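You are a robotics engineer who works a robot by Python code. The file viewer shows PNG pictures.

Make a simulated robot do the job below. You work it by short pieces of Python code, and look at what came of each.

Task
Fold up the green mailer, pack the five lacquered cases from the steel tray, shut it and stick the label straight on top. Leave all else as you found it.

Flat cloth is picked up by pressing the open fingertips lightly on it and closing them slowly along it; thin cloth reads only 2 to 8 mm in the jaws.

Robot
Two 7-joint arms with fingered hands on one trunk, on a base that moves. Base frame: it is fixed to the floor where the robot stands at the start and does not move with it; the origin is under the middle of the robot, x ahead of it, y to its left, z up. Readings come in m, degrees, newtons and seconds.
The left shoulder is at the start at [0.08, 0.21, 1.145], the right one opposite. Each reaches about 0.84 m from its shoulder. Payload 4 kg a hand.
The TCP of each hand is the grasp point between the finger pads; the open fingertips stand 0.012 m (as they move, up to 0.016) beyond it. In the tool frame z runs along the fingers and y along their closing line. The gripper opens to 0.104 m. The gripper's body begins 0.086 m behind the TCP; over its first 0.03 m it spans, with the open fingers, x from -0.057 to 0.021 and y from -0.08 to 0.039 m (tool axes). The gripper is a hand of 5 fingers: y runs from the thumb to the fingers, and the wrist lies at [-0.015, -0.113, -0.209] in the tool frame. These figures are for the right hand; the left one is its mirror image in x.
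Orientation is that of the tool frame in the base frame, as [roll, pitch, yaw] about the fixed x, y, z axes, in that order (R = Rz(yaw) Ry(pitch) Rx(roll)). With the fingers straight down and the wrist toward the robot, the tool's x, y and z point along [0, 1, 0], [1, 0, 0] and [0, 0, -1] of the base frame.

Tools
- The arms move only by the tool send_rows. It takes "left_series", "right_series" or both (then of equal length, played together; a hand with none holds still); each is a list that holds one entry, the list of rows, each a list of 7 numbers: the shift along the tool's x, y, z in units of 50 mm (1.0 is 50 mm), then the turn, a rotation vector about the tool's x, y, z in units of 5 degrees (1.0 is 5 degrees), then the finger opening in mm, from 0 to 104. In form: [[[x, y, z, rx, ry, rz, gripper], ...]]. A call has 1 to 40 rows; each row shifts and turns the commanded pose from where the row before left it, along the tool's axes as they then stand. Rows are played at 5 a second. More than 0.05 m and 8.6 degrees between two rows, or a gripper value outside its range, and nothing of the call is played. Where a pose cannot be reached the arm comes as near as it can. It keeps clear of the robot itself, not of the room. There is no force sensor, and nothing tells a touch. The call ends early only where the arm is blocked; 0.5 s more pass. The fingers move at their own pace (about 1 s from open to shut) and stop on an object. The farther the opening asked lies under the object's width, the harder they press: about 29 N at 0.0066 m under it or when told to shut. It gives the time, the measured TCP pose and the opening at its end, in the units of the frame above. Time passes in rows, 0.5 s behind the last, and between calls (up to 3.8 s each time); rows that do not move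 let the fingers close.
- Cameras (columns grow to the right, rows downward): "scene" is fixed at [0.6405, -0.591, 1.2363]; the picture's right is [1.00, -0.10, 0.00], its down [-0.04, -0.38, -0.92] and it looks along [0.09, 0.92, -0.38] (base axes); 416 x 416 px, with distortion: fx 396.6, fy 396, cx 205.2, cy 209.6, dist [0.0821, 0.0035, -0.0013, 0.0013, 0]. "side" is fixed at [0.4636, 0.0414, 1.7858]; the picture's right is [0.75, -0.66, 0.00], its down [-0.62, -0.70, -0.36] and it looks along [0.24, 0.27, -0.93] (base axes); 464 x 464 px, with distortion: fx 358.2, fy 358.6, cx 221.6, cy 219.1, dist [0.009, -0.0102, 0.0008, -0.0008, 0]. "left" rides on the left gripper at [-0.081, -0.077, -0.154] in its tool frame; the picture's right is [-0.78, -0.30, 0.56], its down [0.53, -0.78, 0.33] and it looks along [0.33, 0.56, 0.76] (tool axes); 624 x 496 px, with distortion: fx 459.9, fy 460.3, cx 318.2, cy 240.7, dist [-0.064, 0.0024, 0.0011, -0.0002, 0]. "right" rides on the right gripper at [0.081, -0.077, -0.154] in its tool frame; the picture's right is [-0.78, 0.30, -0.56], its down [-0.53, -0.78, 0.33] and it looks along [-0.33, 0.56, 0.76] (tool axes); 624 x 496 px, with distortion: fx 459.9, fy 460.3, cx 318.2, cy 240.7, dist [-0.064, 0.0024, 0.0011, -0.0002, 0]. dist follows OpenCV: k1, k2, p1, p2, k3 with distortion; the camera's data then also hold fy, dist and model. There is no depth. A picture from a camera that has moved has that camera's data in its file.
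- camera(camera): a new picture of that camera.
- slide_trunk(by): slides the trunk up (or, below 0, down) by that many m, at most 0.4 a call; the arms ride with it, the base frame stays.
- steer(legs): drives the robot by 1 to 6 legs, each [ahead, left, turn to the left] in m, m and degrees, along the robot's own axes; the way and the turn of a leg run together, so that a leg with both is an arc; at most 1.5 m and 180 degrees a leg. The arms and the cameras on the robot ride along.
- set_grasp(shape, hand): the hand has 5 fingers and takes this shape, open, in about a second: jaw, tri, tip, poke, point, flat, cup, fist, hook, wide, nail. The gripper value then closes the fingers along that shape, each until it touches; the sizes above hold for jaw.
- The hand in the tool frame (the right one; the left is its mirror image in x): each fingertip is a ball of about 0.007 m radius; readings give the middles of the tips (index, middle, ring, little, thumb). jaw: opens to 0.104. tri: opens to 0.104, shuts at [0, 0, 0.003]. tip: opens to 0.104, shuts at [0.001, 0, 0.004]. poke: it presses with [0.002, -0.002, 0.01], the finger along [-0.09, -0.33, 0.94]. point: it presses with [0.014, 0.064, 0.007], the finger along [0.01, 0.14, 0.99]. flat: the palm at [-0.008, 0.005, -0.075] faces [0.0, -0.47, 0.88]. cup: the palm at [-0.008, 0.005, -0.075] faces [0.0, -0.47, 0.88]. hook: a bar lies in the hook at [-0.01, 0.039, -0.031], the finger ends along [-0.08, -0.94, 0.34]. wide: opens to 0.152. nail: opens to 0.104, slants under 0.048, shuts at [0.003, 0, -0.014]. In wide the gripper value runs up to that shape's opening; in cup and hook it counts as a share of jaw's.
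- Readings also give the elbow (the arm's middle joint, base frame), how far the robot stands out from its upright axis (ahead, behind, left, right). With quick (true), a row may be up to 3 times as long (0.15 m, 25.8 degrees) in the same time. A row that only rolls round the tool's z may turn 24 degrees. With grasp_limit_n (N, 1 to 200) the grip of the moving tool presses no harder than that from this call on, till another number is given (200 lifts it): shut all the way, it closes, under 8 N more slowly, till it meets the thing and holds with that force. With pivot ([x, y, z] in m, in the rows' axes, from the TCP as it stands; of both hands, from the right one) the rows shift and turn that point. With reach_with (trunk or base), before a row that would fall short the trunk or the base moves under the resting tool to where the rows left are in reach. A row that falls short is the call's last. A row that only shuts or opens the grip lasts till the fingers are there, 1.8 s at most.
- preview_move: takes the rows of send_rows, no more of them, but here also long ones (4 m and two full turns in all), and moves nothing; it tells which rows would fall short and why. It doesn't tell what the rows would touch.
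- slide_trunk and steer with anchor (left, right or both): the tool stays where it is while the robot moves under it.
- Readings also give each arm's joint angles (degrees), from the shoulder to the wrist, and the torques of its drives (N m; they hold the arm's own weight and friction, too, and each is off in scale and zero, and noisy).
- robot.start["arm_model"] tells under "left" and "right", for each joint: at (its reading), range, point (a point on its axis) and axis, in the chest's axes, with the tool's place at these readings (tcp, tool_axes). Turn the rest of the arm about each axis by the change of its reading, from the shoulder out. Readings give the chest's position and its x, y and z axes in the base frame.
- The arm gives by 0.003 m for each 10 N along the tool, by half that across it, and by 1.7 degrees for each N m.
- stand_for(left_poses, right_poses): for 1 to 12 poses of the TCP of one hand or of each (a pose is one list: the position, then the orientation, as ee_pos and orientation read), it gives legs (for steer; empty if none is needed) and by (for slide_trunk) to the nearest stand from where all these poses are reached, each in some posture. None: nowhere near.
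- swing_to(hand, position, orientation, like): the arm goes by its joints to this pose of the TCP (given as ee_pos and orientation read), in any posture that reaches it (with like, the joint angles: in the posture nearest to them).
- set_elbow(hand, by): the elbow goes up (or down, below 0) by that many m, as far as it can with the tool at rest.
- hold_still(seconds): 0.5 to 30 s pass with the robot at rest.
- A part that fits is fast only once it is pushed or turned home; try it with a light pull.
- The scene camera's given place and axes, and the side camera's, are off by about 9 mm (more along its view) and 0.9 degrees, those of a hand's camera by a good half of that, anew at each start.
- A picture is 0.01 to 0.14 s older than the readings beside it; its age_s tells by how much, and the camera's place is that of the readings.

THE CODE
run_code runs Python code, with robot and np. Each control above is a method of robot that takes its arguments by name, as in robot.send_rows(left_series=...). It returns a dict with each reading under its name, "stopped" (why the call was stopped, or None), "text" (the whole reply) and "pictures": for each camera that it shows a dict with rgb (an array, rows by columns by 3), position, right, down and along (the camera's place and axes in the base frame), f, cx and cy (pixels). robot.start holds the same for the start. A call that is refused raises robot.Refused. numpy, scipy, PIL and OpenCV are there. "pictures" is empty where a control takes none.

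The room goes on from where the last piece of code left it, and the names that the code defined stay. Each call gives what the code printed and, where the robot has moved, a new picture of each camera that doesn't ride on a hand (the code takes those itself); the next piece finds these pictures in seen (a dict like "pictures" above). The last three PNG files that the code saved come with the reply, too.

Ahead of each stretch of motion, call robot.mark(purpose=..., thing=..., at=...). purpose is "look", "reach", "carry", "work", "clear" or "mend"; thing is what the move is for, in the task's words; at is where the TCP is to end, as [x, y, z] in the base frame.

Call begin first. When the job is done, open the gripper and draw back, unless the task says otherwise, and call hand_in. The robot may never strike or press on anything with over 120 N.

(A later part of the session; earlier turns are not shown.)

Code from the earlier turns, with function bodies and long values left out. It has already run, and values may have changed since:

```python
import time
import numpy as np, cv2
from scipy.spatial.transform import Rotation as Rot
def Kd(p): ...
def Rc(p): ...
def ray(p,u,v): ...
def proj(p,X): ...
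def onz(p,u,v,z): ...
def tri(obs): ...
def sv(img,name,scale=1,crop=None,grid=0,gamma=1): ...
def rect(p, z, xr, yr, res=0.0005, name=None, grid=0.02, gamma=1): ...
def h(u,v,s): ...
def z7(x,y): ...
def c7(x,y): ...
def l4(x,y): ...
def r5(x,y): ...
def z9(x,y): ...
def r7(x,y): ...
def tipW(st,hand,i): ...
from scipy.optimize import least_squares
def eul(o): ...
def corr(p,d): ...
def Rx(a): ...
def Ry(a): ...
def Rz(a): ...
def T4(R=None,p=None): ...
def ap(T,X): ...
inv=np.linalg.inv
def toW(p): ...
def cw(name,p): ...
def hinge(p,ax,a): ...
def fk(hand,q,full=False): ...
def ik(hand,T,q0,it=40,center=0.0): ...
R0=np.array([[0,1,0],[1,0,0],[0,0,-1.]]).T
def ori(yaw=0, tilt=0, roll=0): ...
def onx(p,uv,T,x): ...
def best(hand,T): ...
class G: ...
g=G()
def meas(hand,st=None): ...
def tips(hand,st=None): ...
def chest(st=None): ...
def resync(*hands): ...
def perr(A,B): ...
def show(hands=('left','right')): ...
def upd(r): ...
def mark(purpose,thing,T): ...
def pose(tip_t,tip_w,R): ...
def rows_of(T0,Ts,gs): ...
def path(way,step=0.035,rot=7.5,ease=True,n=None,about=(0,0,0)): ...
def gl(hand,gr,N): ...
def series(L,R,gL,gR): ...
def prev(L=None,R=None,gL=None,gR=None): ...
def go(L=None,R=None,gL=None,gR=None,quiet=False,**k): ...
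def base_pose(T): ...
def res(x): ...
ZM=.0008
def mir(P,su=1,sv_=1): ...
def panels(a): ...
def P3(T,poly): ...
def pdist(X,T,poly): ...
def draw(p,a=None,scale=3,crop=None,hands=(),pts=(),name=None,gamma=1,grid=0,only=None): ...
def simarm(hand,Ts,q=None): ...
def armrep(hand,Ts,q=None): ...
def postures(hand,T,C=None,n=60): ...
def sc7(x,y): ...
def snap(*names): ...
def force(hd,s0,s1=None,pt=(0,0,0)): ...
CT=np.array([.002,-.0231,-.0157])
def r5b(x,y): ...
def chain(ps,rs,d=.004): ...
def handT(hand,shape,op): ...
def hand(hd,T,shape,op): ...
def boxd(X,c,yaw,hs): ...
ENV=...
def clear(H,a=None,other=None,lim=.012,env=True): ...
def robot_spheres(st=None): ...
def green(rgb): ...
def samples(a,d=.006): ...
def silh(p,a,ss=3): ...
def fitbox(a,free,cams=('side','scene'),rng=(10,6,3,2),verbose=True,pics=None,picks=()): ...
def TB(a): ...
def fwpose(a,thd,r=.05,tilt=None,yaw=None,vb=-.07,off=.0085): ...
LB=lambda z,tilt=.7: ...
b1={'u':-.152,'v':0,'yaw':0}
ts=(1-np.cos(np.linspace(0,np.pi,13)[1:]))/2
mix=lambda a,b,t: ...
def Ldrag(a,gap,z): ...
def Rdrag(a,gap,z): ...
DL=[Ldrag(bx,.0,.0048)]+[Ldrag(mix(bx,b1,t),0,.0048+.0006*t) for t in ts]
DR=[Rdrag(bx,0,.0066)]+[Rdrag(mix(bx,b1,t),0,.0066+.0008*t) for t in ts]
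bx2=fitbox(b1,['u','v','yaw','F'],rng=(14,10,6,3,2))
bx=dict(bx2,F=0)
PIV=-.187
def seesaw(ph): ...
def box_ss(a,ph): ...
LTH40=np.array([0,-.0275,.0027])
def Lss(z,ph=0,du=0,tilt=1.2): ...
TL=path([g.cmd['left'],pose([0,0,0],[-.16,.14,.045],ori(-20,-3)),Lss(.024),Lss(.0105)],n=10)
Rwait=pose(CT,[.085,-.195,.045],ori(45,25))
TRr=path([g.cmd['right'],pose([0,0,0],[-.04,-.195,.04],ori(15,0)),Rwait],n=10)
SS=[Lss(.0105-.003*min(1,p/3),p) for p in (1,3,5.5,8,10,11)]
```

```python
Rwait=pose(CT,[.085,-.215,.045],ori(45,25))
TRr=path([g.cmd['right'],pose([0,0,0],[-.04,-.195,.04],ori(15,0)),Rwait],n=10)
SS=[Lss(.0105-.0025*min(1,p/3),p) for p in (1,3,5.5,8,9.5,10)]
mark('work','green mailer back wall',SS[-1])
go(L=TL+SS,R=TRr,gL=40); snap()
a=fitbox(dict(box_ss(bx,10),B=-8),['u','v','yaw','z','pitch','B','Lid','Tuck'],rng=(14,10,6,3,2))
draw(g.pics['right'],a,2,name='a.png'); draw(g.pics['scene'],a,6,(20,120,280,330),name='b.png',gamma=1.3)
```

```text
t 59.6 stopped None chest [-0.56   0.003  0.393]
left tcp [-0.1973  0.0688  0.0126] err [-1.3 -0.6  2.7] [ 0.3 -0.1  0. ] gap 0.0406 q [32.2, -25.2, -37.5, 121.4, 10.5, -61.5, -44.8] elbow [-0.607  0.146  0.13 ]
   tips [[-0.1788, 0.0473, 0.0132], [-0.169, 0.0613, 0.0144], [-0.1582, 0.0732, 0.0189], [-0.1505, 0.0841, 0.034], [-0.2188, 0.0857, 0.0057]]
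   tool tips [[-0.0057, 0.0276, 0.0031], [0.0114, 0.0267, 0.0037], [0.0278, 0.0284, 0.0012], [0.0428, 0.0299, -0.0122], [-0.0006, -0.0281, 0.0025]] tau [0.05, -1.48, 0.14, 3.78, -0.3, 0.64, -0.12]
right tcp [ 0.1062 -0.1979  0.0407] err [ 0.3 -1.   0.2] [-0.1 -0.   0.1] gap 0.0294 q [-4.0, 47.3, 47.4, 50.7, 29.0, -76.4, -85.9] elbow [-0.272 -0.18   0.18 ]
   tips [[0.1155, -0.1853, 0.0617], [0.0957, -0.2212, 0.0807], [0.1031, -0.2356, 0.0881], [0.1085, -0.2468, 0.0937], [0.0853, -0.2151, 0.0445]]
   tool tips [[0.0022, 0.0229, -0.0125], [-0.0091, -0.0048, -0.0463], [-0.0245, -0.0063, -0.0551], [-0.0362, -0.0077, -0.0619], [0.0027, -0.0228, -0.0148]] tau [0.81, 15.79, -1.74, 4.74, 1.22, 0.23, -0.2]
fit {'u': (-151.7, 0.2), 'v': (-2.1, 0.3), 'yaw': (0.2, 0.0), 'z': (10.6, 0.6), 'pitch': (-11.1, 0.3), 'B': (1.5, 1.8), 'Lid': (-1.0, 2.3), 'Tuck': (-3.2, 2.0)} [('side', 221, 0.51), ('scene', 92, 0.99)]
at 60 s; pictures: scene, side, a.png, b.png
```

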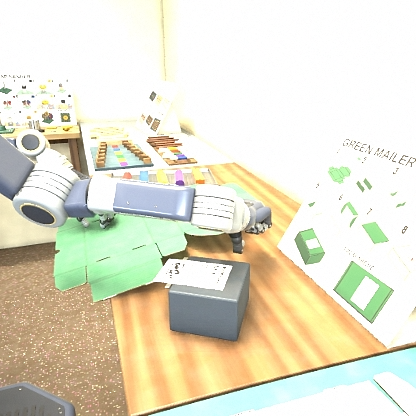

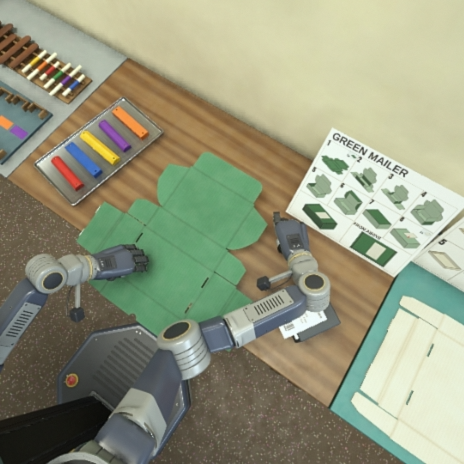

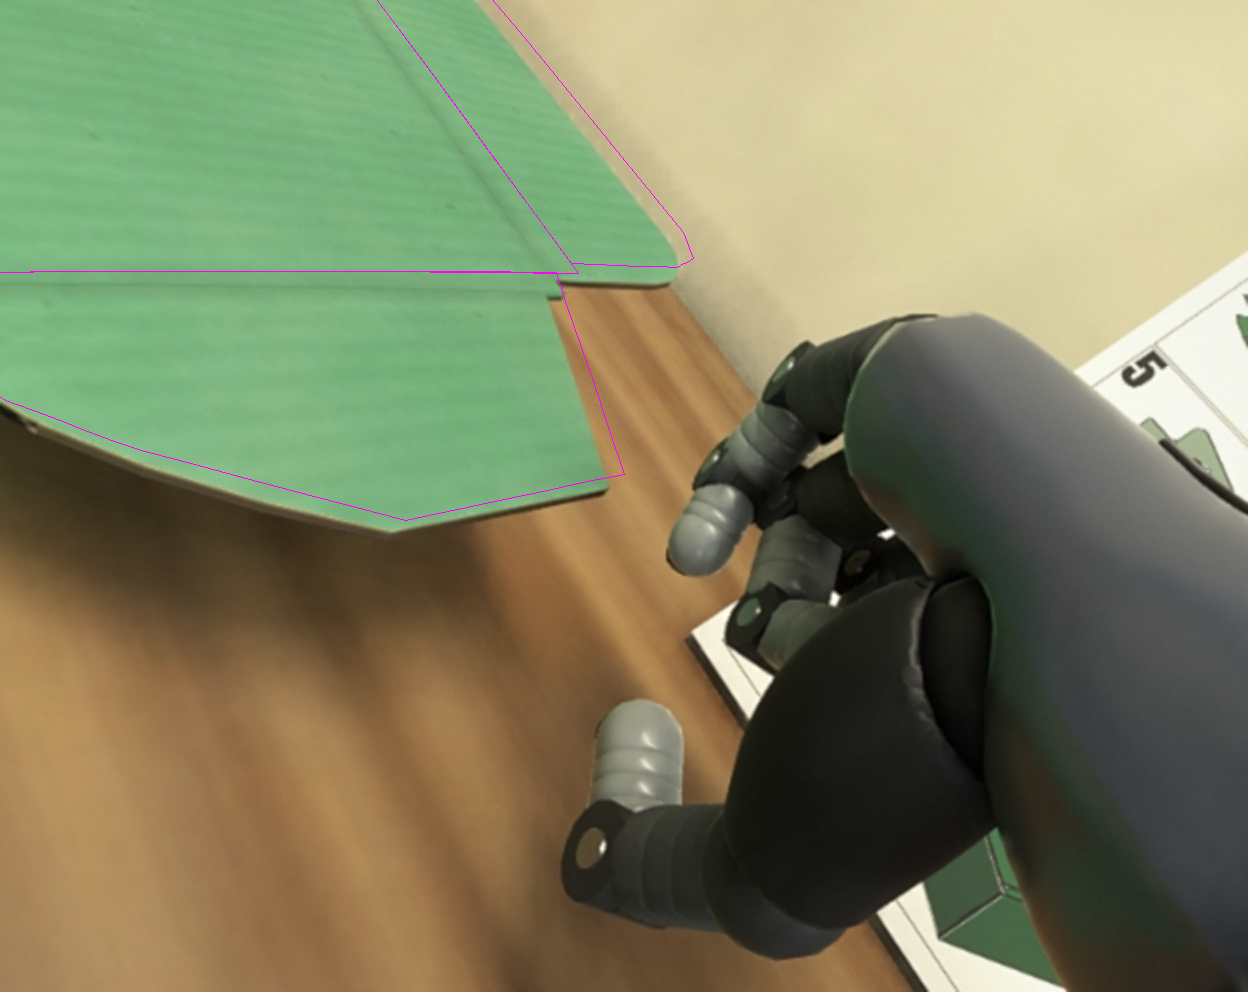

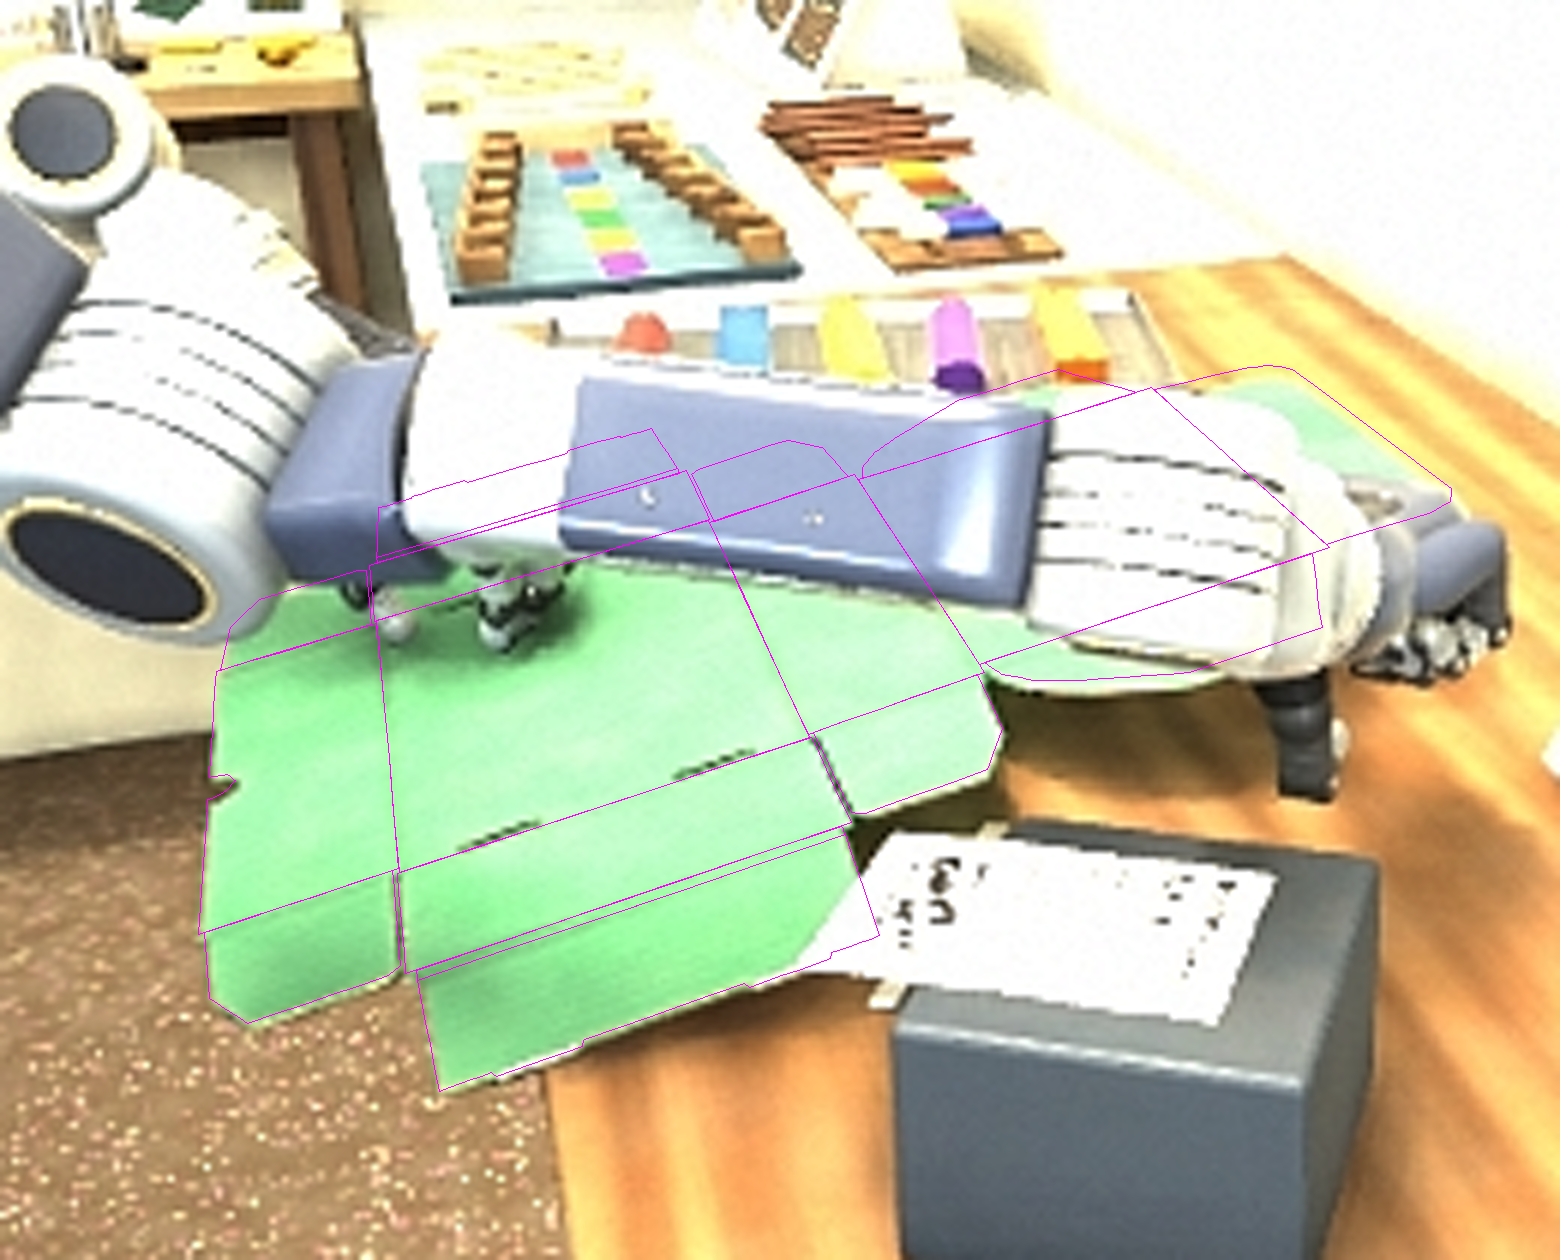

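```python
a=fitbox(dict(a,B=-1,Lid=-1,Tuck=0),['u','v','yaw','z','pitch','B','Lid'],cams=('side','scene','right'),rng=(10,6,3,2))
Tk=panels(a)['Tuck'][0]; print('tuck corner',ap(Tk,[.315,-.103,ZM]).round(4))
Bflat=dict(u=-.1505,v=-.001,yaw=0)
def lidpose(Tk,yawl,tiltl,ub=.318,vb=-.088,off=.0085,rolll=0): return Tk@pose(CT,[ub,vb,ZM-off],ori(yawl,tiltl,rolll))
def tuckT(ang): return panels(dict(Bflat,B=ang))['Tuck'][0]
HLh=hand('left',Lss(.008,0,.025,-4),'jaw',40)
plan=[(22,55,48),(35,60,50),(50,70,52),(65,82,54),(80,94,55),(90,100,55),(105,108,55)]
q=g.st['right_joint angles']
Ts=[]
for ang,yw,tl in plan:
    T=lidpose(tuckT(ang),yw,tl); Ts.append(T); q,e,m=ik('right',inv(chest())@T,q,60,center=.05)
    print(ang,clear(hand('right',T,'nail',30),dict(Bflat,B=ang),HLh,lim=.02),{k:v for k,v in clear(HLh,dict(Bflat,B=ang),env=False).items() if k not in('base','F')},q.round(0),round(e,4),ap(T,[-.015,-.113,-.209]).round(2))
for yw,tl in ((45,45),(50,50),(55,45),(60,45)):
    T=lidpose(Tk,yw,tl); q,e,m=ik('right',inv(chest())@T,g.st['right_joint angles'],60,center=.05); print(yw,tl,clear(hand('right',T,'nail',30),a,lim=.025),q.round(0),round(e,4),ap(T,[-.015,-.113,-.209]).round(2))
```

```text
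fit {'u': (-151.3, 0.2), 'v': (-1.4, 0.3), 'yaw': (0.2, 0.1), 'z': (10.1, 0.5), 'pitch': (-10.7, 0.3), 'B': (1.1, 1.2), 'Lid': (-2.1, 1.1)} [('side', 220, 0.97), ('scene', 97, 1.02), ('right', 57, 0.25)]
tuck corner [ 0.1587 -0.1032  0.0676]
22 {'Lid': ('t2', 3.9), 'Tuck': ('t3', 0.4), 'DR': ('t0', 4.1), 'disp': ('wrist', 5.4)} {} [   2.   57.   50.   10.   62.  -72. -138.] 0.0 [ 0.03 -0.27  0.1 ]
35 {'Lid': ('t2', 7.3), 'Tuck': ('t3', 0.4), 'DR': ('t0', 7.4), 'disp': ('wrist', 13.5)} {} [  -4.   53.   49.   26.   67.  -85. -140.] 0.0 [ 0.02 -0.28  0.13]
50 {'Lid': ('t2', 13.6), 'Tuck': ('t3', 0.4), 'DR': ('t0', 14.8)} {} [  -5.   50.   39.   40.   75.  -97. -143.] 0.0 [ 0.01 -0.29  0.17]
65 {'Tuck': ('t3', 0.4)} {} [   2.   44.   18.   56.   88. -103. -145.] 0.0 [-0.01 -0.3   0.22]
80 {'Tuck': ('t3', 0.4)} {} [  15.   37.   -5.   75.   95. -103. -147.] 0.0 [-0.06 -0.3   0.28]
90 {'Tuck': ('t3', 0.4)} {} [  25.   33.  -18.   89.   96. -101. -150.] 0.0 [-0.1  -0.29  0.3 ]
105 {'Tuck': ('t3', 0.4)} {'Lid': ('palm', 7.7)} [  40.   23.  -32.  109.   90. -100. -159.] 0.0 [-0.19 -0.28  0.31]
45 45 {'Lid': ('t2', -2.6), 'Tuck': ('t2', 0.1), 'DR': ('t0', -2.4), 'disp': ('wrist', 21.0)} [  -7.   54.   55.   23.   57.  -60. -121.] 0.0 [ 0.02 -0.24  0.11]
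50 50 {'Lid': ('t2', 1.8), 'Tuck': ('t3', 0.4), 'eBR': ('cam', 23.1), 'DR': ('t0', -0.1), 'disp': ('wrist', 9.1)} [   4.   60.   54.    2.   58.  -63. -133.] 0.001 [ 0.04 -0.26  0.09]
55 45 {'Lid': ('t2', 3.3), 'Tuck': ('t3', 0.4), 'DR': ('t0', 4.7), 'disp': ('wrist', 21.9)} [   5.   62.   51.    2.   51.  -63. -127.] 0.0062 [ 0.05 -0.26  0.11]
60 45 {'Lid': ('t2', 6.3), 'Tuck': ('t3', 0.4), 'DR': ('t0', 8.6), 'disp': ('wrist', 24.5)} [   6.   64.   50.    2.   49.  -65. -126.] 0.0232 [ 0.07 -0.27  0.12]
at 60 s; pictures: none, as the robot has not moved
```

```python
def dpose(a,yawl,tiltl,ub=.234,vb=-.156,off=.0085): return panels(a)['Lid'][0]@pose(CT,[ub,vb,ZM-off],ori(yawl,tiltl))
LM40=np.array([.011,.027,.004])
def Lh(ub,z=.0066,tilt=-3,yaw=-42,vb=.06,a=None): return TB(a or Bflat)@pose(LM40,[ub,vb,z],ori(yaw,tilt))
Tin=dpose(a,58,31,off=.0105)
TR0=path([g.cmd['right'],dpose(a,52,30,vb=-.19,off=.012),Tin],n=5)
steps=[(10,2,58,31),(7,9,58,32),(3.5,16,59,33),(0,24,60,35),(0,32,64,37),(0,40,69,40),(0,48,74,43),(0,55,79,45),(0,62,84,47),(0,69,88,48),(0,76,92,49),(0,82,96,50),(0,87,99,50),(0,90,101,50)]
def stA(ph,Bb): return dict(box_ss(Bflat,ph),B=Bb,z=box_ss(Bflat,ph)['z']+.0025*ph/10)
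way=[Tin]+[dpose(stA(ph,Bb),yw,tl) for ph,Bb,yw,tl in steps]
TLs=[Lss(.008,10),Lss(.0082,7),Lss(.0088,3.5,0,0),Lh(-.015,yaw=-38),Lh(-.006,yaw=-40),Lh(.002,yaw=-42),Lh(.004)]
TLs+= [TLs[-1]]*(len(steps)-len(TLs))
for T in TR0: print(clear(hand('right',T,'nail',30),a,lim=.015))
for i,(s_,T) in enumerate(zip(steps,way[1:])):
    A=stA(*s_[:2]); HLh=hand('left',TLs[i],'jaw',40); print(s_,clear(hand('right',T,'nail',30),A,HLh,lim=.015),{k:v for k,v in clear(HLh,A,env=False).items() if k not in('F',)})
rr=np.array(rows_of(way[0],way[1:],[30]*20)); print(np.linalg.norm(rr[:,:3],axis=1).round(2),np.linalg.norm(rr[:,3:6],axis=1).round(2))
armrep('right',TR0+way[1:])
```

```text
{'DR': ('i3', 11.2)}
{'DR': ('i3', 3.5)}
{'DR': ('i3', 1.5), 'disp': ('wrist', 14.8)}
{'DR': ('i3', 3.0)}
{'Lid': ('i3', 10.8), 'DR': ('t3', 2.4)}
(10, 2, 58, 31) {'Lid': ('i3', 12.1), 'DR': ('t3', 0.4)} {'base': ('t3', -3.5)}
(7, 9, 58, 32) {'Lid': ('i3', 12.8), 'DR': ('t3', 0.4)} {'base': ('t3', -2.6)}
(3.5, 16, 59, 33) {'Lid': ('i3', 13.3), 'DR': ('t3', 0.4), 'disp': ('wrist', 9.6), 'label': ('wrist', 9.6)} {'base': ('i3', -1.9)}
(0, 24, 60, 35) {'Lid': ('i3', 14.5), 'DR': ('t3', 0.4), 'disp': ('wrist', -0.2), 'label': ('wrist', -0.7)} {'base': ('i3', -2.0)}
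(0, 32, 64, 37) {'DR': ('t3', 0.4), 'disp': ('wrist', 3.4), 'label': ('wrist', 2.9)} {'base': ('i3', -2.0)}
(0, 40, 69, 40) {'DR': ('t3', 0.4), 'disp': ('wrist', 7.5), 'label': ('wrist', 7.0)} {'base': ('i3', -2.0)}
(0, 48, 74, 43) {'DR': ('t3', 0.4), 'disp': ('wrist', 14.7), 'label': ('cam', -4.0)} {'base': ('i3', -2.0)}
(0, 55, 79, 45) {'DR': ('t3', 0.4), 'disp': ('cam', 10.9), 'label': ('cam', -13.5)} {'base': ('i3', -2.0)}
(0, 62, 84, 47) {'DR': ('t3', 0.4), 'disp': ('cam', 4.4), 'label': ('cam', -17.2)} {'base': ('i3', -2.0)}
(0, 69, 88, 48) {'DR': ('t3', 0.4), 'disp': ('cam', 5.1), 'label': ('cam', -11.1)} {'base': ('i3', -2.0)}
(0, 76, 92, 49) {'DR': ('t3', 0.4), 'disp': ('cam', 9.1), 'label': ('cam', -4.3)} {'base': ('i3', -2.0)}
(0, 82, 96, 50) {'DR': ('t3', 0.4), 'label': ('cam', 3.5)} {'base': ('i3', -2.0)}
(0, 87, 99, 50) {'DR': ('t3', 0.4), 'label': ('cam', 9.8)} {'base': ('i3', -2.0)}
(0, 90, 101, 50) {'DR': ('t3', 0.4), 'label': ('cam', 14.2)} {'base': ('i3', -2.0)}
[0.09 0.12 0.08 0.16 0.51 0.51 0.5  0.43 0.42 0.41 0.4  0.34 0.28 0.16] [0.47 0.92 0.85 1.17 1.99 2.16 2.13 1.84 1.81 1.64 1.62 1.44 1.17 0.72]
right rows 19 maxerr 0.0 minmargin 5.3 q end [  37.   26.  -21.   82.   92. -105. -167.] elbow [-0.4  -0.28  0.11] min elbow z 0.114
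at 60 s; pictures: none, as the robot has not moved
```

```python
ENV['disp']=([-.031,-.3645,.037],-32.7,[.055,.058,.037])
open('lib7.py','w').write('''
WR=np.array([-.015,-.113,-.209])
def armcost(hd,T,C):
    s=1 if hd=='left' else -1
    sh=ap(C,[.0785,s*.21,0]); w=ap(T,WR*[-s,1,1]); d=np.linalg.norm(w-sh); ax=T[:3,:3]@[0,.603,.798]
    n=(w-sh)/d; r=np.sqrt(max(.09-d*d/4,0)); e0=np.array([-.35,s*.45,-1.]); e0-=n*(e0@n); el=(w+sh)/2+r*e0/np.linalg.norm(e0)
    j6=np.degrees(np.arccos(np.clip((w-el)@ax/np.linalg.norm(w-el),-1,1)))
    return [max(0,d-.575)*300,max(0,.25-d)*200,max(0,j6-98)/3],(el,w)
def stepres(hd,T,HM,a,contact,other,C,mb,me,pan=None):
    X=ap(T,HM[0]); R,N=HM[1],HM[2]; r=[]
    for k,(Tp,poly) in (pan or panels(a)).items():
        d=pdist(X,Tp,poly)-R; m=np.full(len(d),mb); m[(N=='wrist')|(N=='cam')]=mb+.008
        for part,pk in contact:
            if k in pk: m[N==part]=-.0003
        r.append(np.maximum(m-d,0).max()*700)
    ac,(el,w)=armcost(hd,T,C); fx,fr=chain([el,w],[.055,.048]); X2=np.vstack([X,fx]); R2=np.r_[R,fr]
    for k,e in ENV.items():
        m=np.full(len(X2),me)
        if k=='table': m[:len(X)][(N!='wrist')&(N!='cam')]=.003
        r.append(np.maximum(m-(boxd(X2,*e)-R2),0).max()*500)
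    if other is not None:
        d=np.linalg.norm(X[::2,None]-other[0][None,::2],axis=2)-R[::2,None]-other[1][None,::2]; r.append(max(0,.018-d.min())*500)
    return r+ac
def plan_or(hd,shape,op,tip,pts,states,Rinit,contact,other=None,mb=.005,me=.022,fix0=False,wn=.03,ws=.2,Rprev=None):
    from scipy.sparse import lil_matrix
    n=len(pts); C=chest(); ops=op if np.ndim(op) else [op]*n; HM=[handT(hd,shape,o) for o in ops]; PN=[panels(a) for a in states]
    tipl=tip if np.ndim(tip)==2 else [tip]*n; oth=other if isinstance(other,list) else [other]*n; cache={}
    def Rs(x): return [Rot.from_rotvec(np.radians(x[3*i:3*i+3])).as_matrix()@Rinit[i] for i in range(n)]
    def one(i,R): return stepres(hd,pose(tipl[i],pts[i],R),HM[i],states[i],contact,oth[i],C,mb,me,PN[i])
    def res(x):
        R=Rs(x); r=[]
        for i in range(n):
            P_=R[i-1] if i else (Rprev if Rprev is not None else R[0])
            r+=one(i,R[i])+list(x[3*i:3*i+3]*(3 if fix0 and i==0 else wn))+list(np.degrees(Rot.from_matrix(R[i]@P_.T).as_rotvec())*ws)
        return np.array(r)
    m=len(res(np.zeros(3*n)))//n; sp=lil_matrix((m*n,3*n))
    for i in range(n): sp[m*i:m*i+m,max(0,3*i-3):3*i+3]=1
    s=least_squares(res,np.zeros(3*n)+.01,jac_sparsity=sp,diff_step=None,max_nfev=40,x_scale=10.)
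    return [pose(tipl[i],pts[i],R) for i,R in enumerate(Rs(s.x))]
def angs(T):
    R=T[:3,:3]@R0.T; y,r,t=Rot.from_matrix(R).as_euler('ZXY',degrees=True); return (round(y),round(-t),round(r))
def report(hd,Ts,shape,op,states,other=None,lim=.012,elim=.025):
    ops=op if np.ndim(op) else [op]*len(Ts); oth=other if isinstance(other,list) else [other]*len(Ts)
    for i,T in enumerate(Ts):
        H=hand(hd,T,shape,ops[i]); c=clear(H,states[i],oth[i],lim=lim,env=False); c.update({k:v for k,v in clear(H,lim=elim).items() if k!='table' or v[1]<6 or v[0] in('wrist','cam')}); print(i,angs(T),c)
''')
exec(open('lib7.py').read())
Bs=[(10,2),(6.5,10),(3,18),(0,27),(0,36),(0,45),(0,54),(0,63),(0,72),(0,81),(0,90),(0,99)]
states=[stA(*b) for b in Bs]; pts=[ap(panels(A)['Lid'][0],[.234,-.156,ZM-.0085]) for A in states]
Rin=[dpose(A,60+.7*b[1],28+.1*b[1])[:3,:3] for A,b in zip(states,Bs)]
t0=time.time(); HLh=hand('left',Lh(.004),'jaw',40)
TsB=plan_or('right','nail',30,CT,pts,states,Rin,[('t3',['DR'])],HLh,mb=.003); print(time.time()-t0)
report('right',TsB,'nail',30,states,HLh)
armrep('right',path([g.cmd['right']]+TsB,about=CT))
```

```text
21.346993684768677
0 (76, 31, -27) {'Lid': ('i3', 5.2), 'DR': ('t3', 0.4), 'disp': ('cam', 22.0), 'label': ('cam', 23.4)}
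1 (77, 31, -28) {'Lid': ('i3', 5.2), 'DR': ('t3', 0.4), 'disp': ('cam', 22.0), 'label': ('cam', 23.1)}
2 (78, 31, -29) {'Lid': ('i3', 5.0), 'DR': ('t3', 0.4), 'disp': ('cam', 21.8), 'label': ('cam', 22.1)}
3 (82, 30, -31) {'Lid': ('i3', 4.8), 'DR': ('t3', 0.4), 'disp': ('cam', 23.0), 'label': ('cam', 21.7)}
4 (85, 30, -37) {'Lid': ('i3', 5.2), 'DR': ('t3', 0.4), 'label': ('cam', 25.0)}
5 (88, 29, -42) {'Lid': ('i3', 5.7), 'DR': ('t3', 0.4)}
6 (92, 27, -48) {'Lid': ('i3', 6.6), 'DR': ('t3', 0.4)}
7 (96, 25, -54) {'Lid': ('i3', 7.7), 'DR': ('t3', 0.4)}
8 (101, 22, -59) {'Lid': ('i3', 8.9), 'DR': ('t3', 0.4)}
9 (107, 18, -64) {'Lid': ('i3', 10.2), 'DR': ('t3', 0.4)}
10 (112, 13, -68) {'Lid': ('i3', 11.5), 'DR': ('t3', 0.4)}
11 (119, 9, -72) {'DR': ('t3', 0.4)}
right rows 15 maxerr 0.0 minmargin 12.8 q end [  25.   15.   -3.   97.   82. -102. -146.] elbow [-0.43 -0.24  0.1 ] min elbow z 0.098
at 60 s; pictures: none, as the robot has not moved
```

```python
def shift(T,d): return T4(None,d)@T
def tilted(T,tip,dt): 
    R=T[:3,:3]@Rx(-dt); return pose(tip,ap(T,tip),R)
a0=dict(a); Tin=pose(CT,ap(panels(a0)['Lid'][0],[.234,-.156,ZM-.012]),TsB[0][:3,:3]); Tin=tilted(Tin,CT,3)
Tmid=pose(CT,ap(panels(a0)['Lid'][0],[.234,-.205,ZM-.012]),ori(66,32,-19))
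TR0=path([g.cmd['right'],Tmid,Tin],about=CT,n=8)
report('right',TR0,'nail',30,[a0]*len(TR0))
TRa=TR0+TsB[:4]
TLa=[g.cmd['left']]*(len(TR0)+1)+[Lss(.0083,6.5),Lss(.0088,3,0,0),Lh(-.015,yaw=-38),Lh(-.008,yaw=-40),Lh(.0,yaw=-42),Lh(.004)]
r=prev(L=TLa,R=TRa)
```

```text
0 (47, 26, -2) {'DR': ('i3', 11.0)}
1 (51, 28, -5) {'DR': ('i3', 6.9)}
2 (56, 29, -9) {'DR': ('i3', 3.4)}
3 (61, 31, -14) {'DR': ('i3', 0.5)}
4 (65, 32, -18) {'DR': ('i3', -0.3), 'disp': ('cam', 18.5), 'label': ('cam', 13.1)}
5 (70, 33, -22) {'DR': ('i3', 0.8), 'disp': ('cam', 9.5), 'label': ('cam', 5.6)}
6 (74, 34, -25) {'DR': ('i3', 1.4), 'disp': ('cam', 9.1), 'label': ('cam', 10.9)}
7 (76, 34, -27) {'Lid': ('i3', 4.7), 'DR': ('i3', 1.6), 'disp': ('cam', 12.3), 'label': ('cam', 16.8)}
preview: every row is in reach
left fingertips at the last pose, as now bent (base frame): [[0.479, 0.358, 0.827], [0.488, 0.372, 0.827], [0.496, 0.386, 0.83], [0.506, 0.399, 0.843], [0.434, 0.389, 0.831]]
right fingertips at the last pose, as now bent (base frame): [[0.733, 0.25, 0.905], [0.738, 0.21, 0.924], [0.75, 0.205, 0.937], [0.758, 0.201, 0.948], [0.748, 0.211, 0.886]]
at 60 s; pictures: scene, side
```

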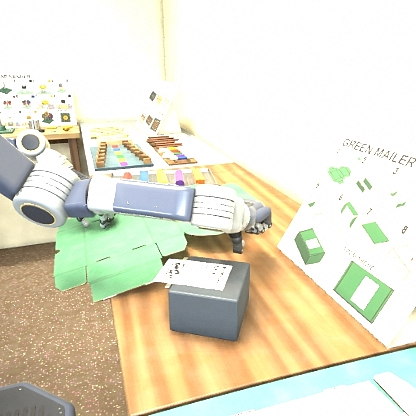

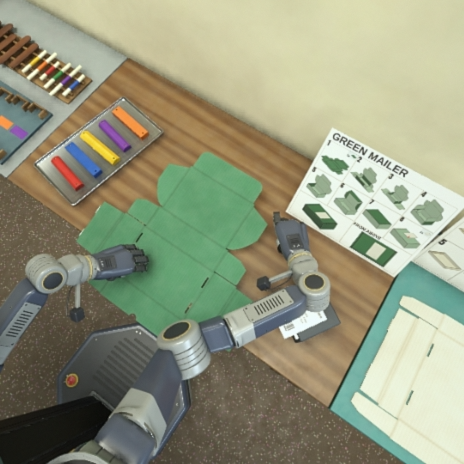

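```python
Rin[0]=ori(64,30,-13)
for i in range(1,4): Rin[i]=ori(64+4*i,30,-13-5*i)
for i in range(4,12): Rin[i]=TsB[i][:3,:3]
TsB=plan_or('right','nail',30,CT,pts,states,Rin,[('t3',['DR'])],HLh,mb=.003,fix0=True,wn=.08)
report('right',TsB,'nail',30,states,HLh)
LT=panels(a0)['Lid'][0]
Tin=pose(CT,ap(LT,[.234,-.156,ZM-.0115]),ori(64,31,-13)); Tmid=pose(CT,ap(LT,[.234,-.200,ZM-.006]),ori(55,29,-8)); Tm2=pose(CT,ap(LT,[.234,-.178,ZM-.0115]),ori(60,31,-11))
TR0=path([g.cmd['right'],Tmid,Tm2,Tin],about=CT,n=7)
report('right',TR0,'nail',30,[a0]*len(TR0))
```

```text
0 (64, 30, -13) {'Lid': ('i3', 5.8), 'DR': ('t3', 0.4)}
1 (68, 33, -18) {'Lid': ('i3', 6.3), 'DR': ('t3', 0.4)}
2 (72, 34, -24) {'Lid': ('i3', 5.8), 'DR': ('t3', 0.4)}
3 (76, 33, -30) {'Lid': ('i3', 5.5), 'DR': ('t3', 0.4), 'label': ('cam', 22.5)}
4 (80, 33, -36) {'Lid': ('i3', 5.3), 'DR': ('t3', 0.4), 'label': ('cam', 24.4)}
5 (84, 32, -42) {'Lid': ('i3', 5.6), 'DR': ('t3', 0.4)}
6 (88, 30, -47) {'Lid': ('i3', 6.3), 'DR': ('t3', 0.4)}
7 (91, 29, -53) {'Lid': ('i3', 7.3), 'DR': ('t3', 0.4)}
8 (95, 27, -58) {'Lid': ('i3', 8.6), 'DR': ('t3', 0.4)}
9 (98, 26, -63) {'Lid': ('i3', 9.8), 'DR': ('t3', 0.4)}
10 (101, 25, -67) {'Lid': ('i3', 11.0), 'DR': ('t3', 0.4)}
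11 (102, 26, -72) {'Lid': ('i3', 11.8), 'DR': ('t3', 0.4)}
0 (46, 26, -1) {'DR': ('i3', 11.4)}
1 (49, 27, -3) {'DR': ('i3', 7.5)}
2 (53, 28, -6) {'DR': ('i3', 3.0)}
3 (56, 29, -9) {'DR': ('i3', 2.7)}
4 (60, 31, -11) {'DR': ('i3', -0.7)}
5 (62, 31, -12) {'DR': ('i3', -0.5)}
6 (64, 31, -13) {'Lid': ('i3', 5.0), 'DR': ('i3', -0.3)}
at 60 s; pictures: none, as the robot has not moved
```

```python
Tin=pose(CT,ap(LT,[.234,-.156,ZM-.0115]),ori(63,36,-13)); Tmid=pose(CT,ap(LT,[.234,-.198,ZM-.007]),ori(55,33,-8)); Tm2=pose(CT,ap(LT,[.234,-.178,ZM-.0115]),ori(59,35,-11))
TR0=path([g.cmd['right'],Tmid,Tm2,Tin],about=CT,n=7)
TsB[0]=pose(CT,pts[0],ori(64,35,-14)); TsB[1]=pose(CT,pts[1],ori(68,35,-19))
report('right',TR0+TsB[:2],'nail',30,[a0]*len(TR0)+states[:2])
TRa=TR0+TsB[:4]
TLa=[g.cmd['left']]*(len(TR0)+1)+[Lss(.0083,6.5),Lss(.0088,3,0,0),Lh(-.015,yaw=-38),Lh(-.008,yaw=-40),Lh(.0,yaw=-42),Lh(.004)]
r=prev(L=TLa,R=TRa)
ok=all(v[1]>8 for T in TRa for k,v in clear(hand('right',T,'nail',30),lim=.02).items())
print(ok)
if ok and 'short' not in r['text']:
    mark('work','green mailer back wall',TRa[-1]); go(L=TLa,R=TRa); snap()
    a=fitbox(dict(Bflat,B=27),['u','v','yaw','B','Lid','DR'],cams=('side','scene','right'),rng=(14,10,6,3,2))
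    draw(g.pics['right'],a,2,name='a.png'); draw(g.pics['scene'],a,5,(20,100,280,330),name='b.png',gamma=1.3)
```

```text
0 (46, 26, -1) {'DR': ('i3', 11.6)}
1 (49, 28, -3) {'DR': ('i3', 8.2)}
2 (52, 31, -5) {'DR': ('i3', 4.3)}
3 (55, 33, -8) {'DR': ('i3', 4.8)}
4 (58, 35, -11) {'DR': ('i3', 2.1), 'disp': ('wrist', 21.9)}
5 (61, 36, -12) {'DR': ('i3', 2.7), 'disp': ('wrist', 21.5), 'label': ('wrist', 24.4)}
6 (63, 36, -13) {'Lid': ('i3', 8.5), 'DR': ('i3', 3.1), 'disp': ('wrist', 21.3), 'label': ('wrist', 24.0)}
7 (64, 35, -14) {'Lid': ('i3', 9.2), 'DR': ('t3', 0.4)}
8 (68, 35, -19) {'Lid': ('i3', 7.8), 'DR': ('t3', 0.4)}
preview: every row is in reach
left fingertips at the last pose, as now bent (base frame): [[0.479, 0.358, 0.827], [0.488, 0.372, 0.827], [0.496, 0.386, 0.83], [0.506, 0.399, 0.843], [0.434, 0.389, 0.831]]
right fingertips at the last pose, as now bent (base frame): [[0.737, 0.251, 0.907], [0.739, 0.209, 0.924], [0.75, 0.202, 0.937], [0.758, 0.197, 0.947], [0.748, 0.211, 0.887]]
True
t 62.8 stopped None chest [-0.56   0.001  0.394]
left tcp [-0.1749  0.0669  0.0165] err [-1.2 -1.8  4.5] [-0.5 -0.5 -0.3] gap 0.039 q [35.2, -0.9, -49.6, 113.9, 14.8, -82.0, -26.0] elbow [-0.504  0.213  0.094]
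   tips [[-0.1585, 0.0442, 0.0123], [-0.1492, 0.058, 0.0127], [-0.1361, 0.0678, 0.0152], [-0.1236, 0.0781, 0.0275], [-0.1961, 0.0855, 0.0151]]
   tool tips [[-0.0057, 0.0276, 0.0031], [0.0107, 0.0251, 0.0028], [0.0268, 0.0281, 0.0002], [0.0428, 0.0299, -0.0122], [-0.0006, -0.0281, 0.0025]] tau [0.35, 1.39, 0.53, 2.11, -0.43, 0.89, -0.1]
right tcp [ 0.0785 -0.1308  0.0675] err [-0.2 -0.4  1.3] [-0.1 -0.1 -0.2] gap 0.0301 q [-4.9, 45.8, 44.5, 49.2, 42.8, -91.7, -125.8] elbow [-0.28  -0.176  0.177]
   tips [[0.0686, -0.1156, 0.0864], [0.0614, -0.1569, 0.1033], [0.0697, -0.1653, 0.1166], [0.076, -0.172, 0.1267], [0.0695, -0.1566, 0.066]]
   tool tips [[0.0022, 0.0229, -0.0125], [-0.0091, -0.0048, -0.0463], [-0.0245, -0.0063, -0.0551], [-0.0362, -0.0077, -0.0619], [0.0027, -0.0228, -0.0148]] tau [0.34, 15.47, -1.31, 5.66, 1.74, -0.07, -0.1]
fit {'u': (-149.1, 0.2), 'v': (2.5, 0.3), 'yaw': (-0.6, 0.1), 'B': (26.1, 0.5), 'Lid': (-2.9, 0.7), 'DR': (10.6, 0.5)} [('side', 186, 1.47), ('scene', 88, 0.59), ('right', 66, 0.17)]
at 63 s; pictures: scene, side, a.png, b.png
```

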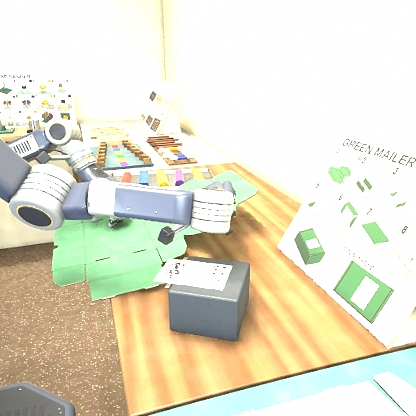

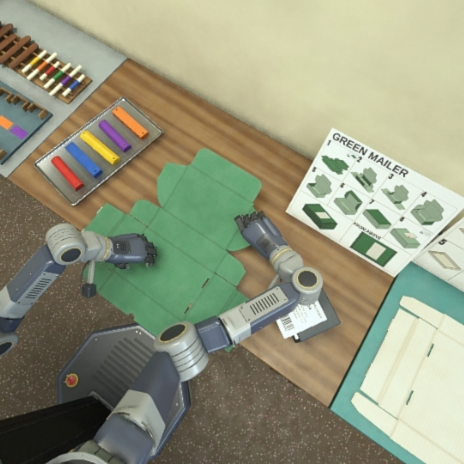

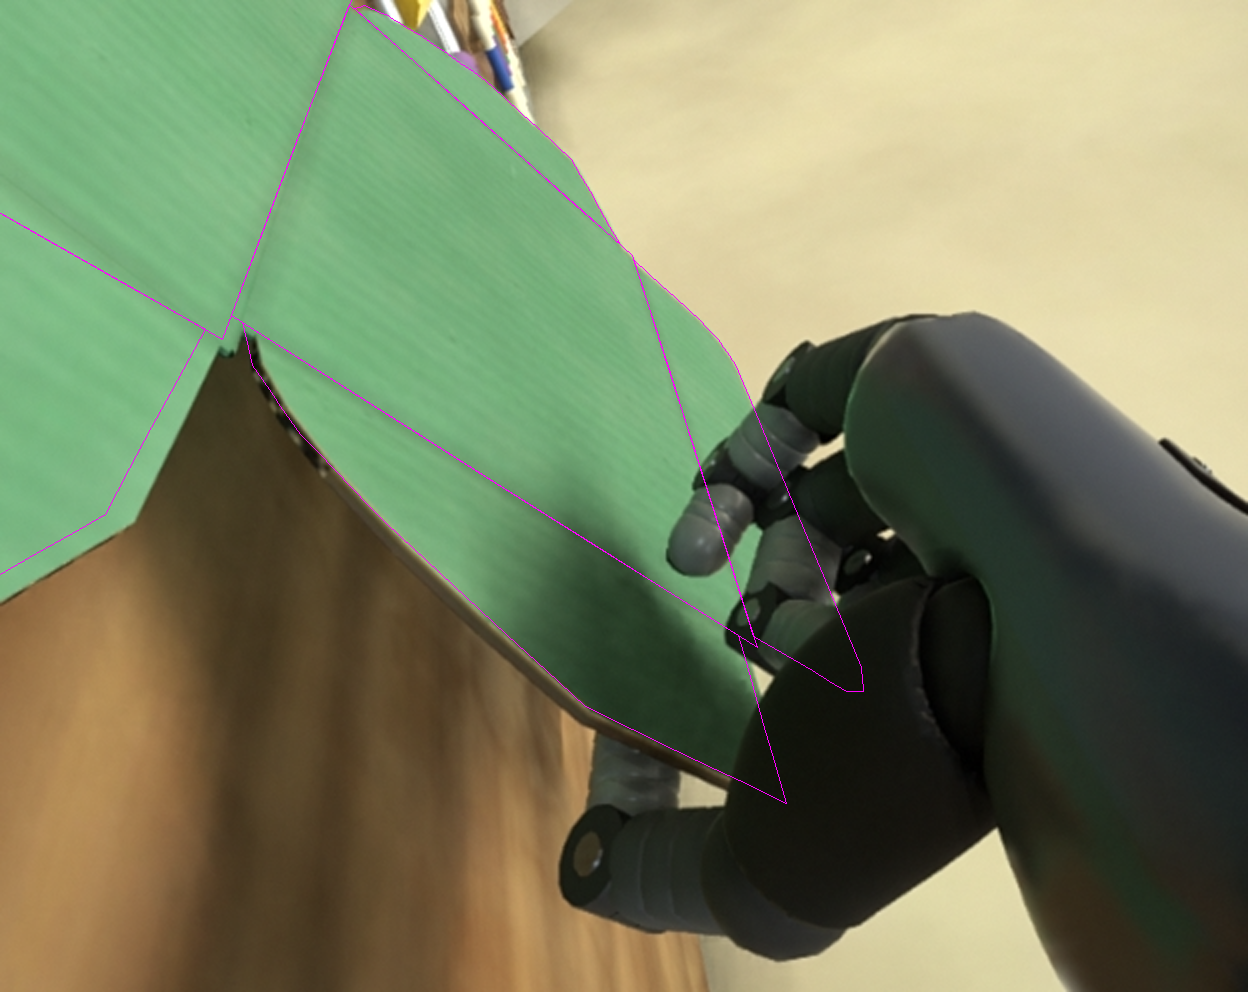

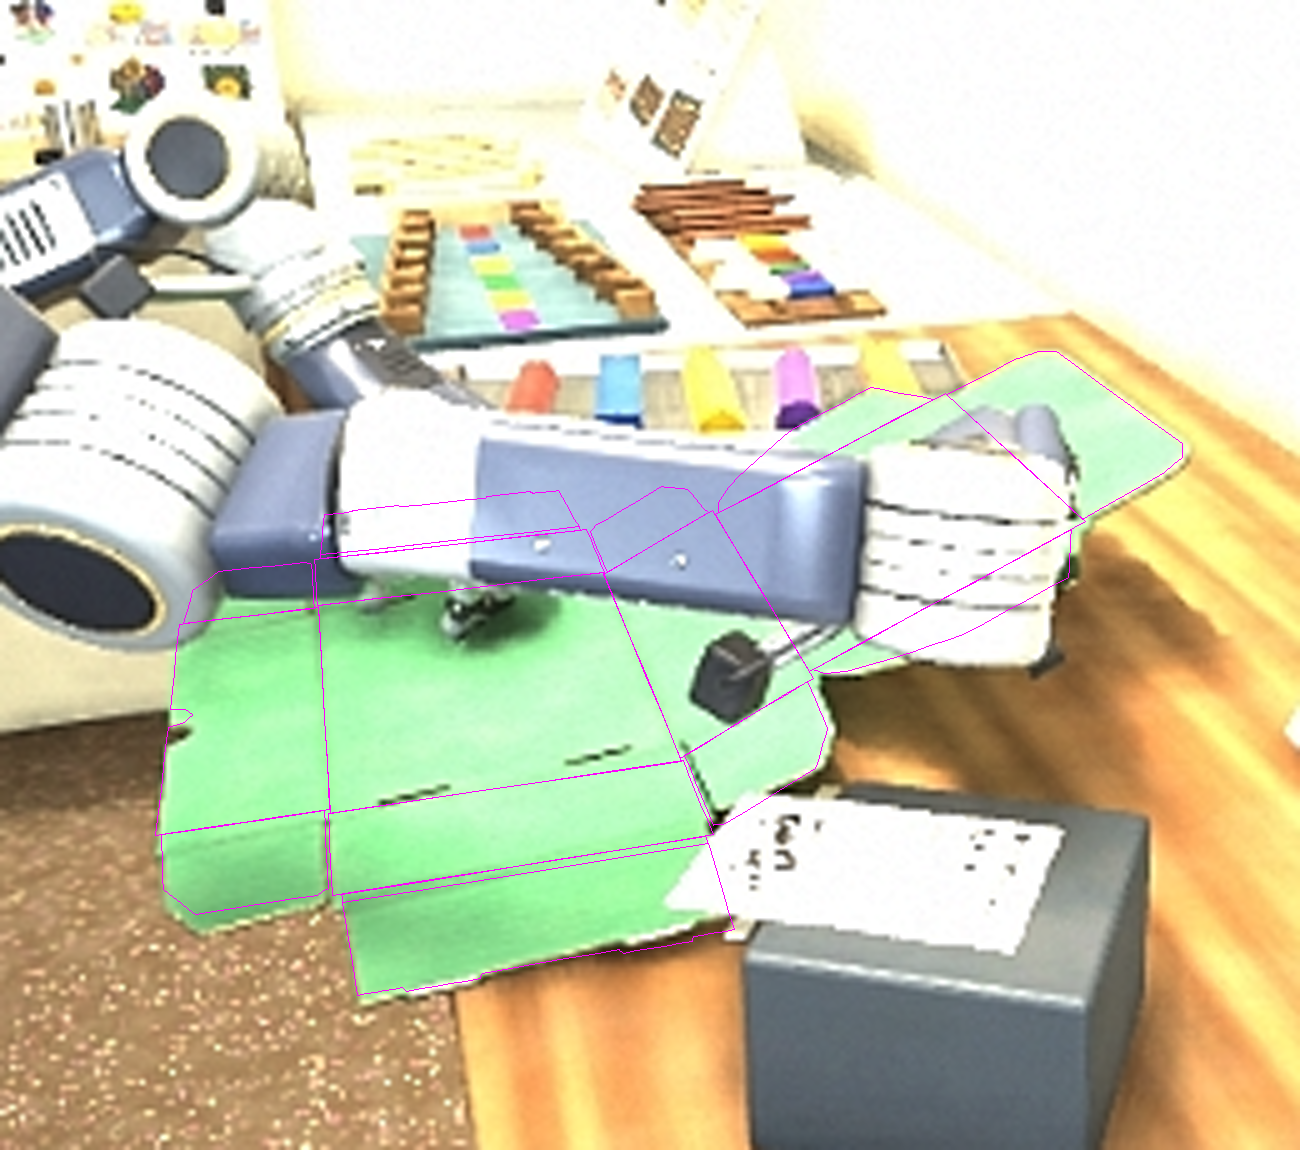

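```python
a=fitbox(dict(a,pitch=-4,z=.003,B=21),['u','v','yaw','z','pitch','B','Lid','DR'],cams=('side','scene','right'),rng=(8,6,3,2))
a_=fitbox(a,['u','v','yaw','z','pitch','B','Lid','DR','roll'],cams=('side','scene','right','left'),rng=(4,3,2))
draw(g.pics['left'],a,2,name='a.png'); draw(g.pics['side'],a,5,(60,130,330,380),name='b.png')
print(pdist(tips('right')[4:],*panels(a)['DR']), ap(inv(panels(a)['DR'][0]),tips('right')[4]))
```

```text
fit {'u': (-151.0, 0.2), 'v': (-0.3, 0.3), 'yaw': (-0.2, 0.1), 'z': (4.9, 0.4), 'pitch': (-4.4, 0.2), 'B': (13.8, 0.9), 'Lid': (4.4, 0.8), 'DR': (10.8, 0.6)} [('side', 183, 0.99), ('scene', 93, 0.52), ('right', 76, 0.14)]
fit {'u': (-151.1, 0.2), 'v': (-0.7, 0.3), 'yaw': (-0.1, 0.1), 'z': (6.2, 0.5), 'pitch': (-4.3, 0.2), 'B': (13.0, 0.9), 'Lid': (4.9, 0.8), 'DR': (12.6, 0.7), 'roll': (0.4, 0.1)} [('side', 184, 0.53), ('scene', 91, 0.52), ('right', 75, 0.31)]
[0.00875505] [ 0.23125491 -0.15456188 -0.00870505]
at 63 s; pictures: a.png, b.png
```

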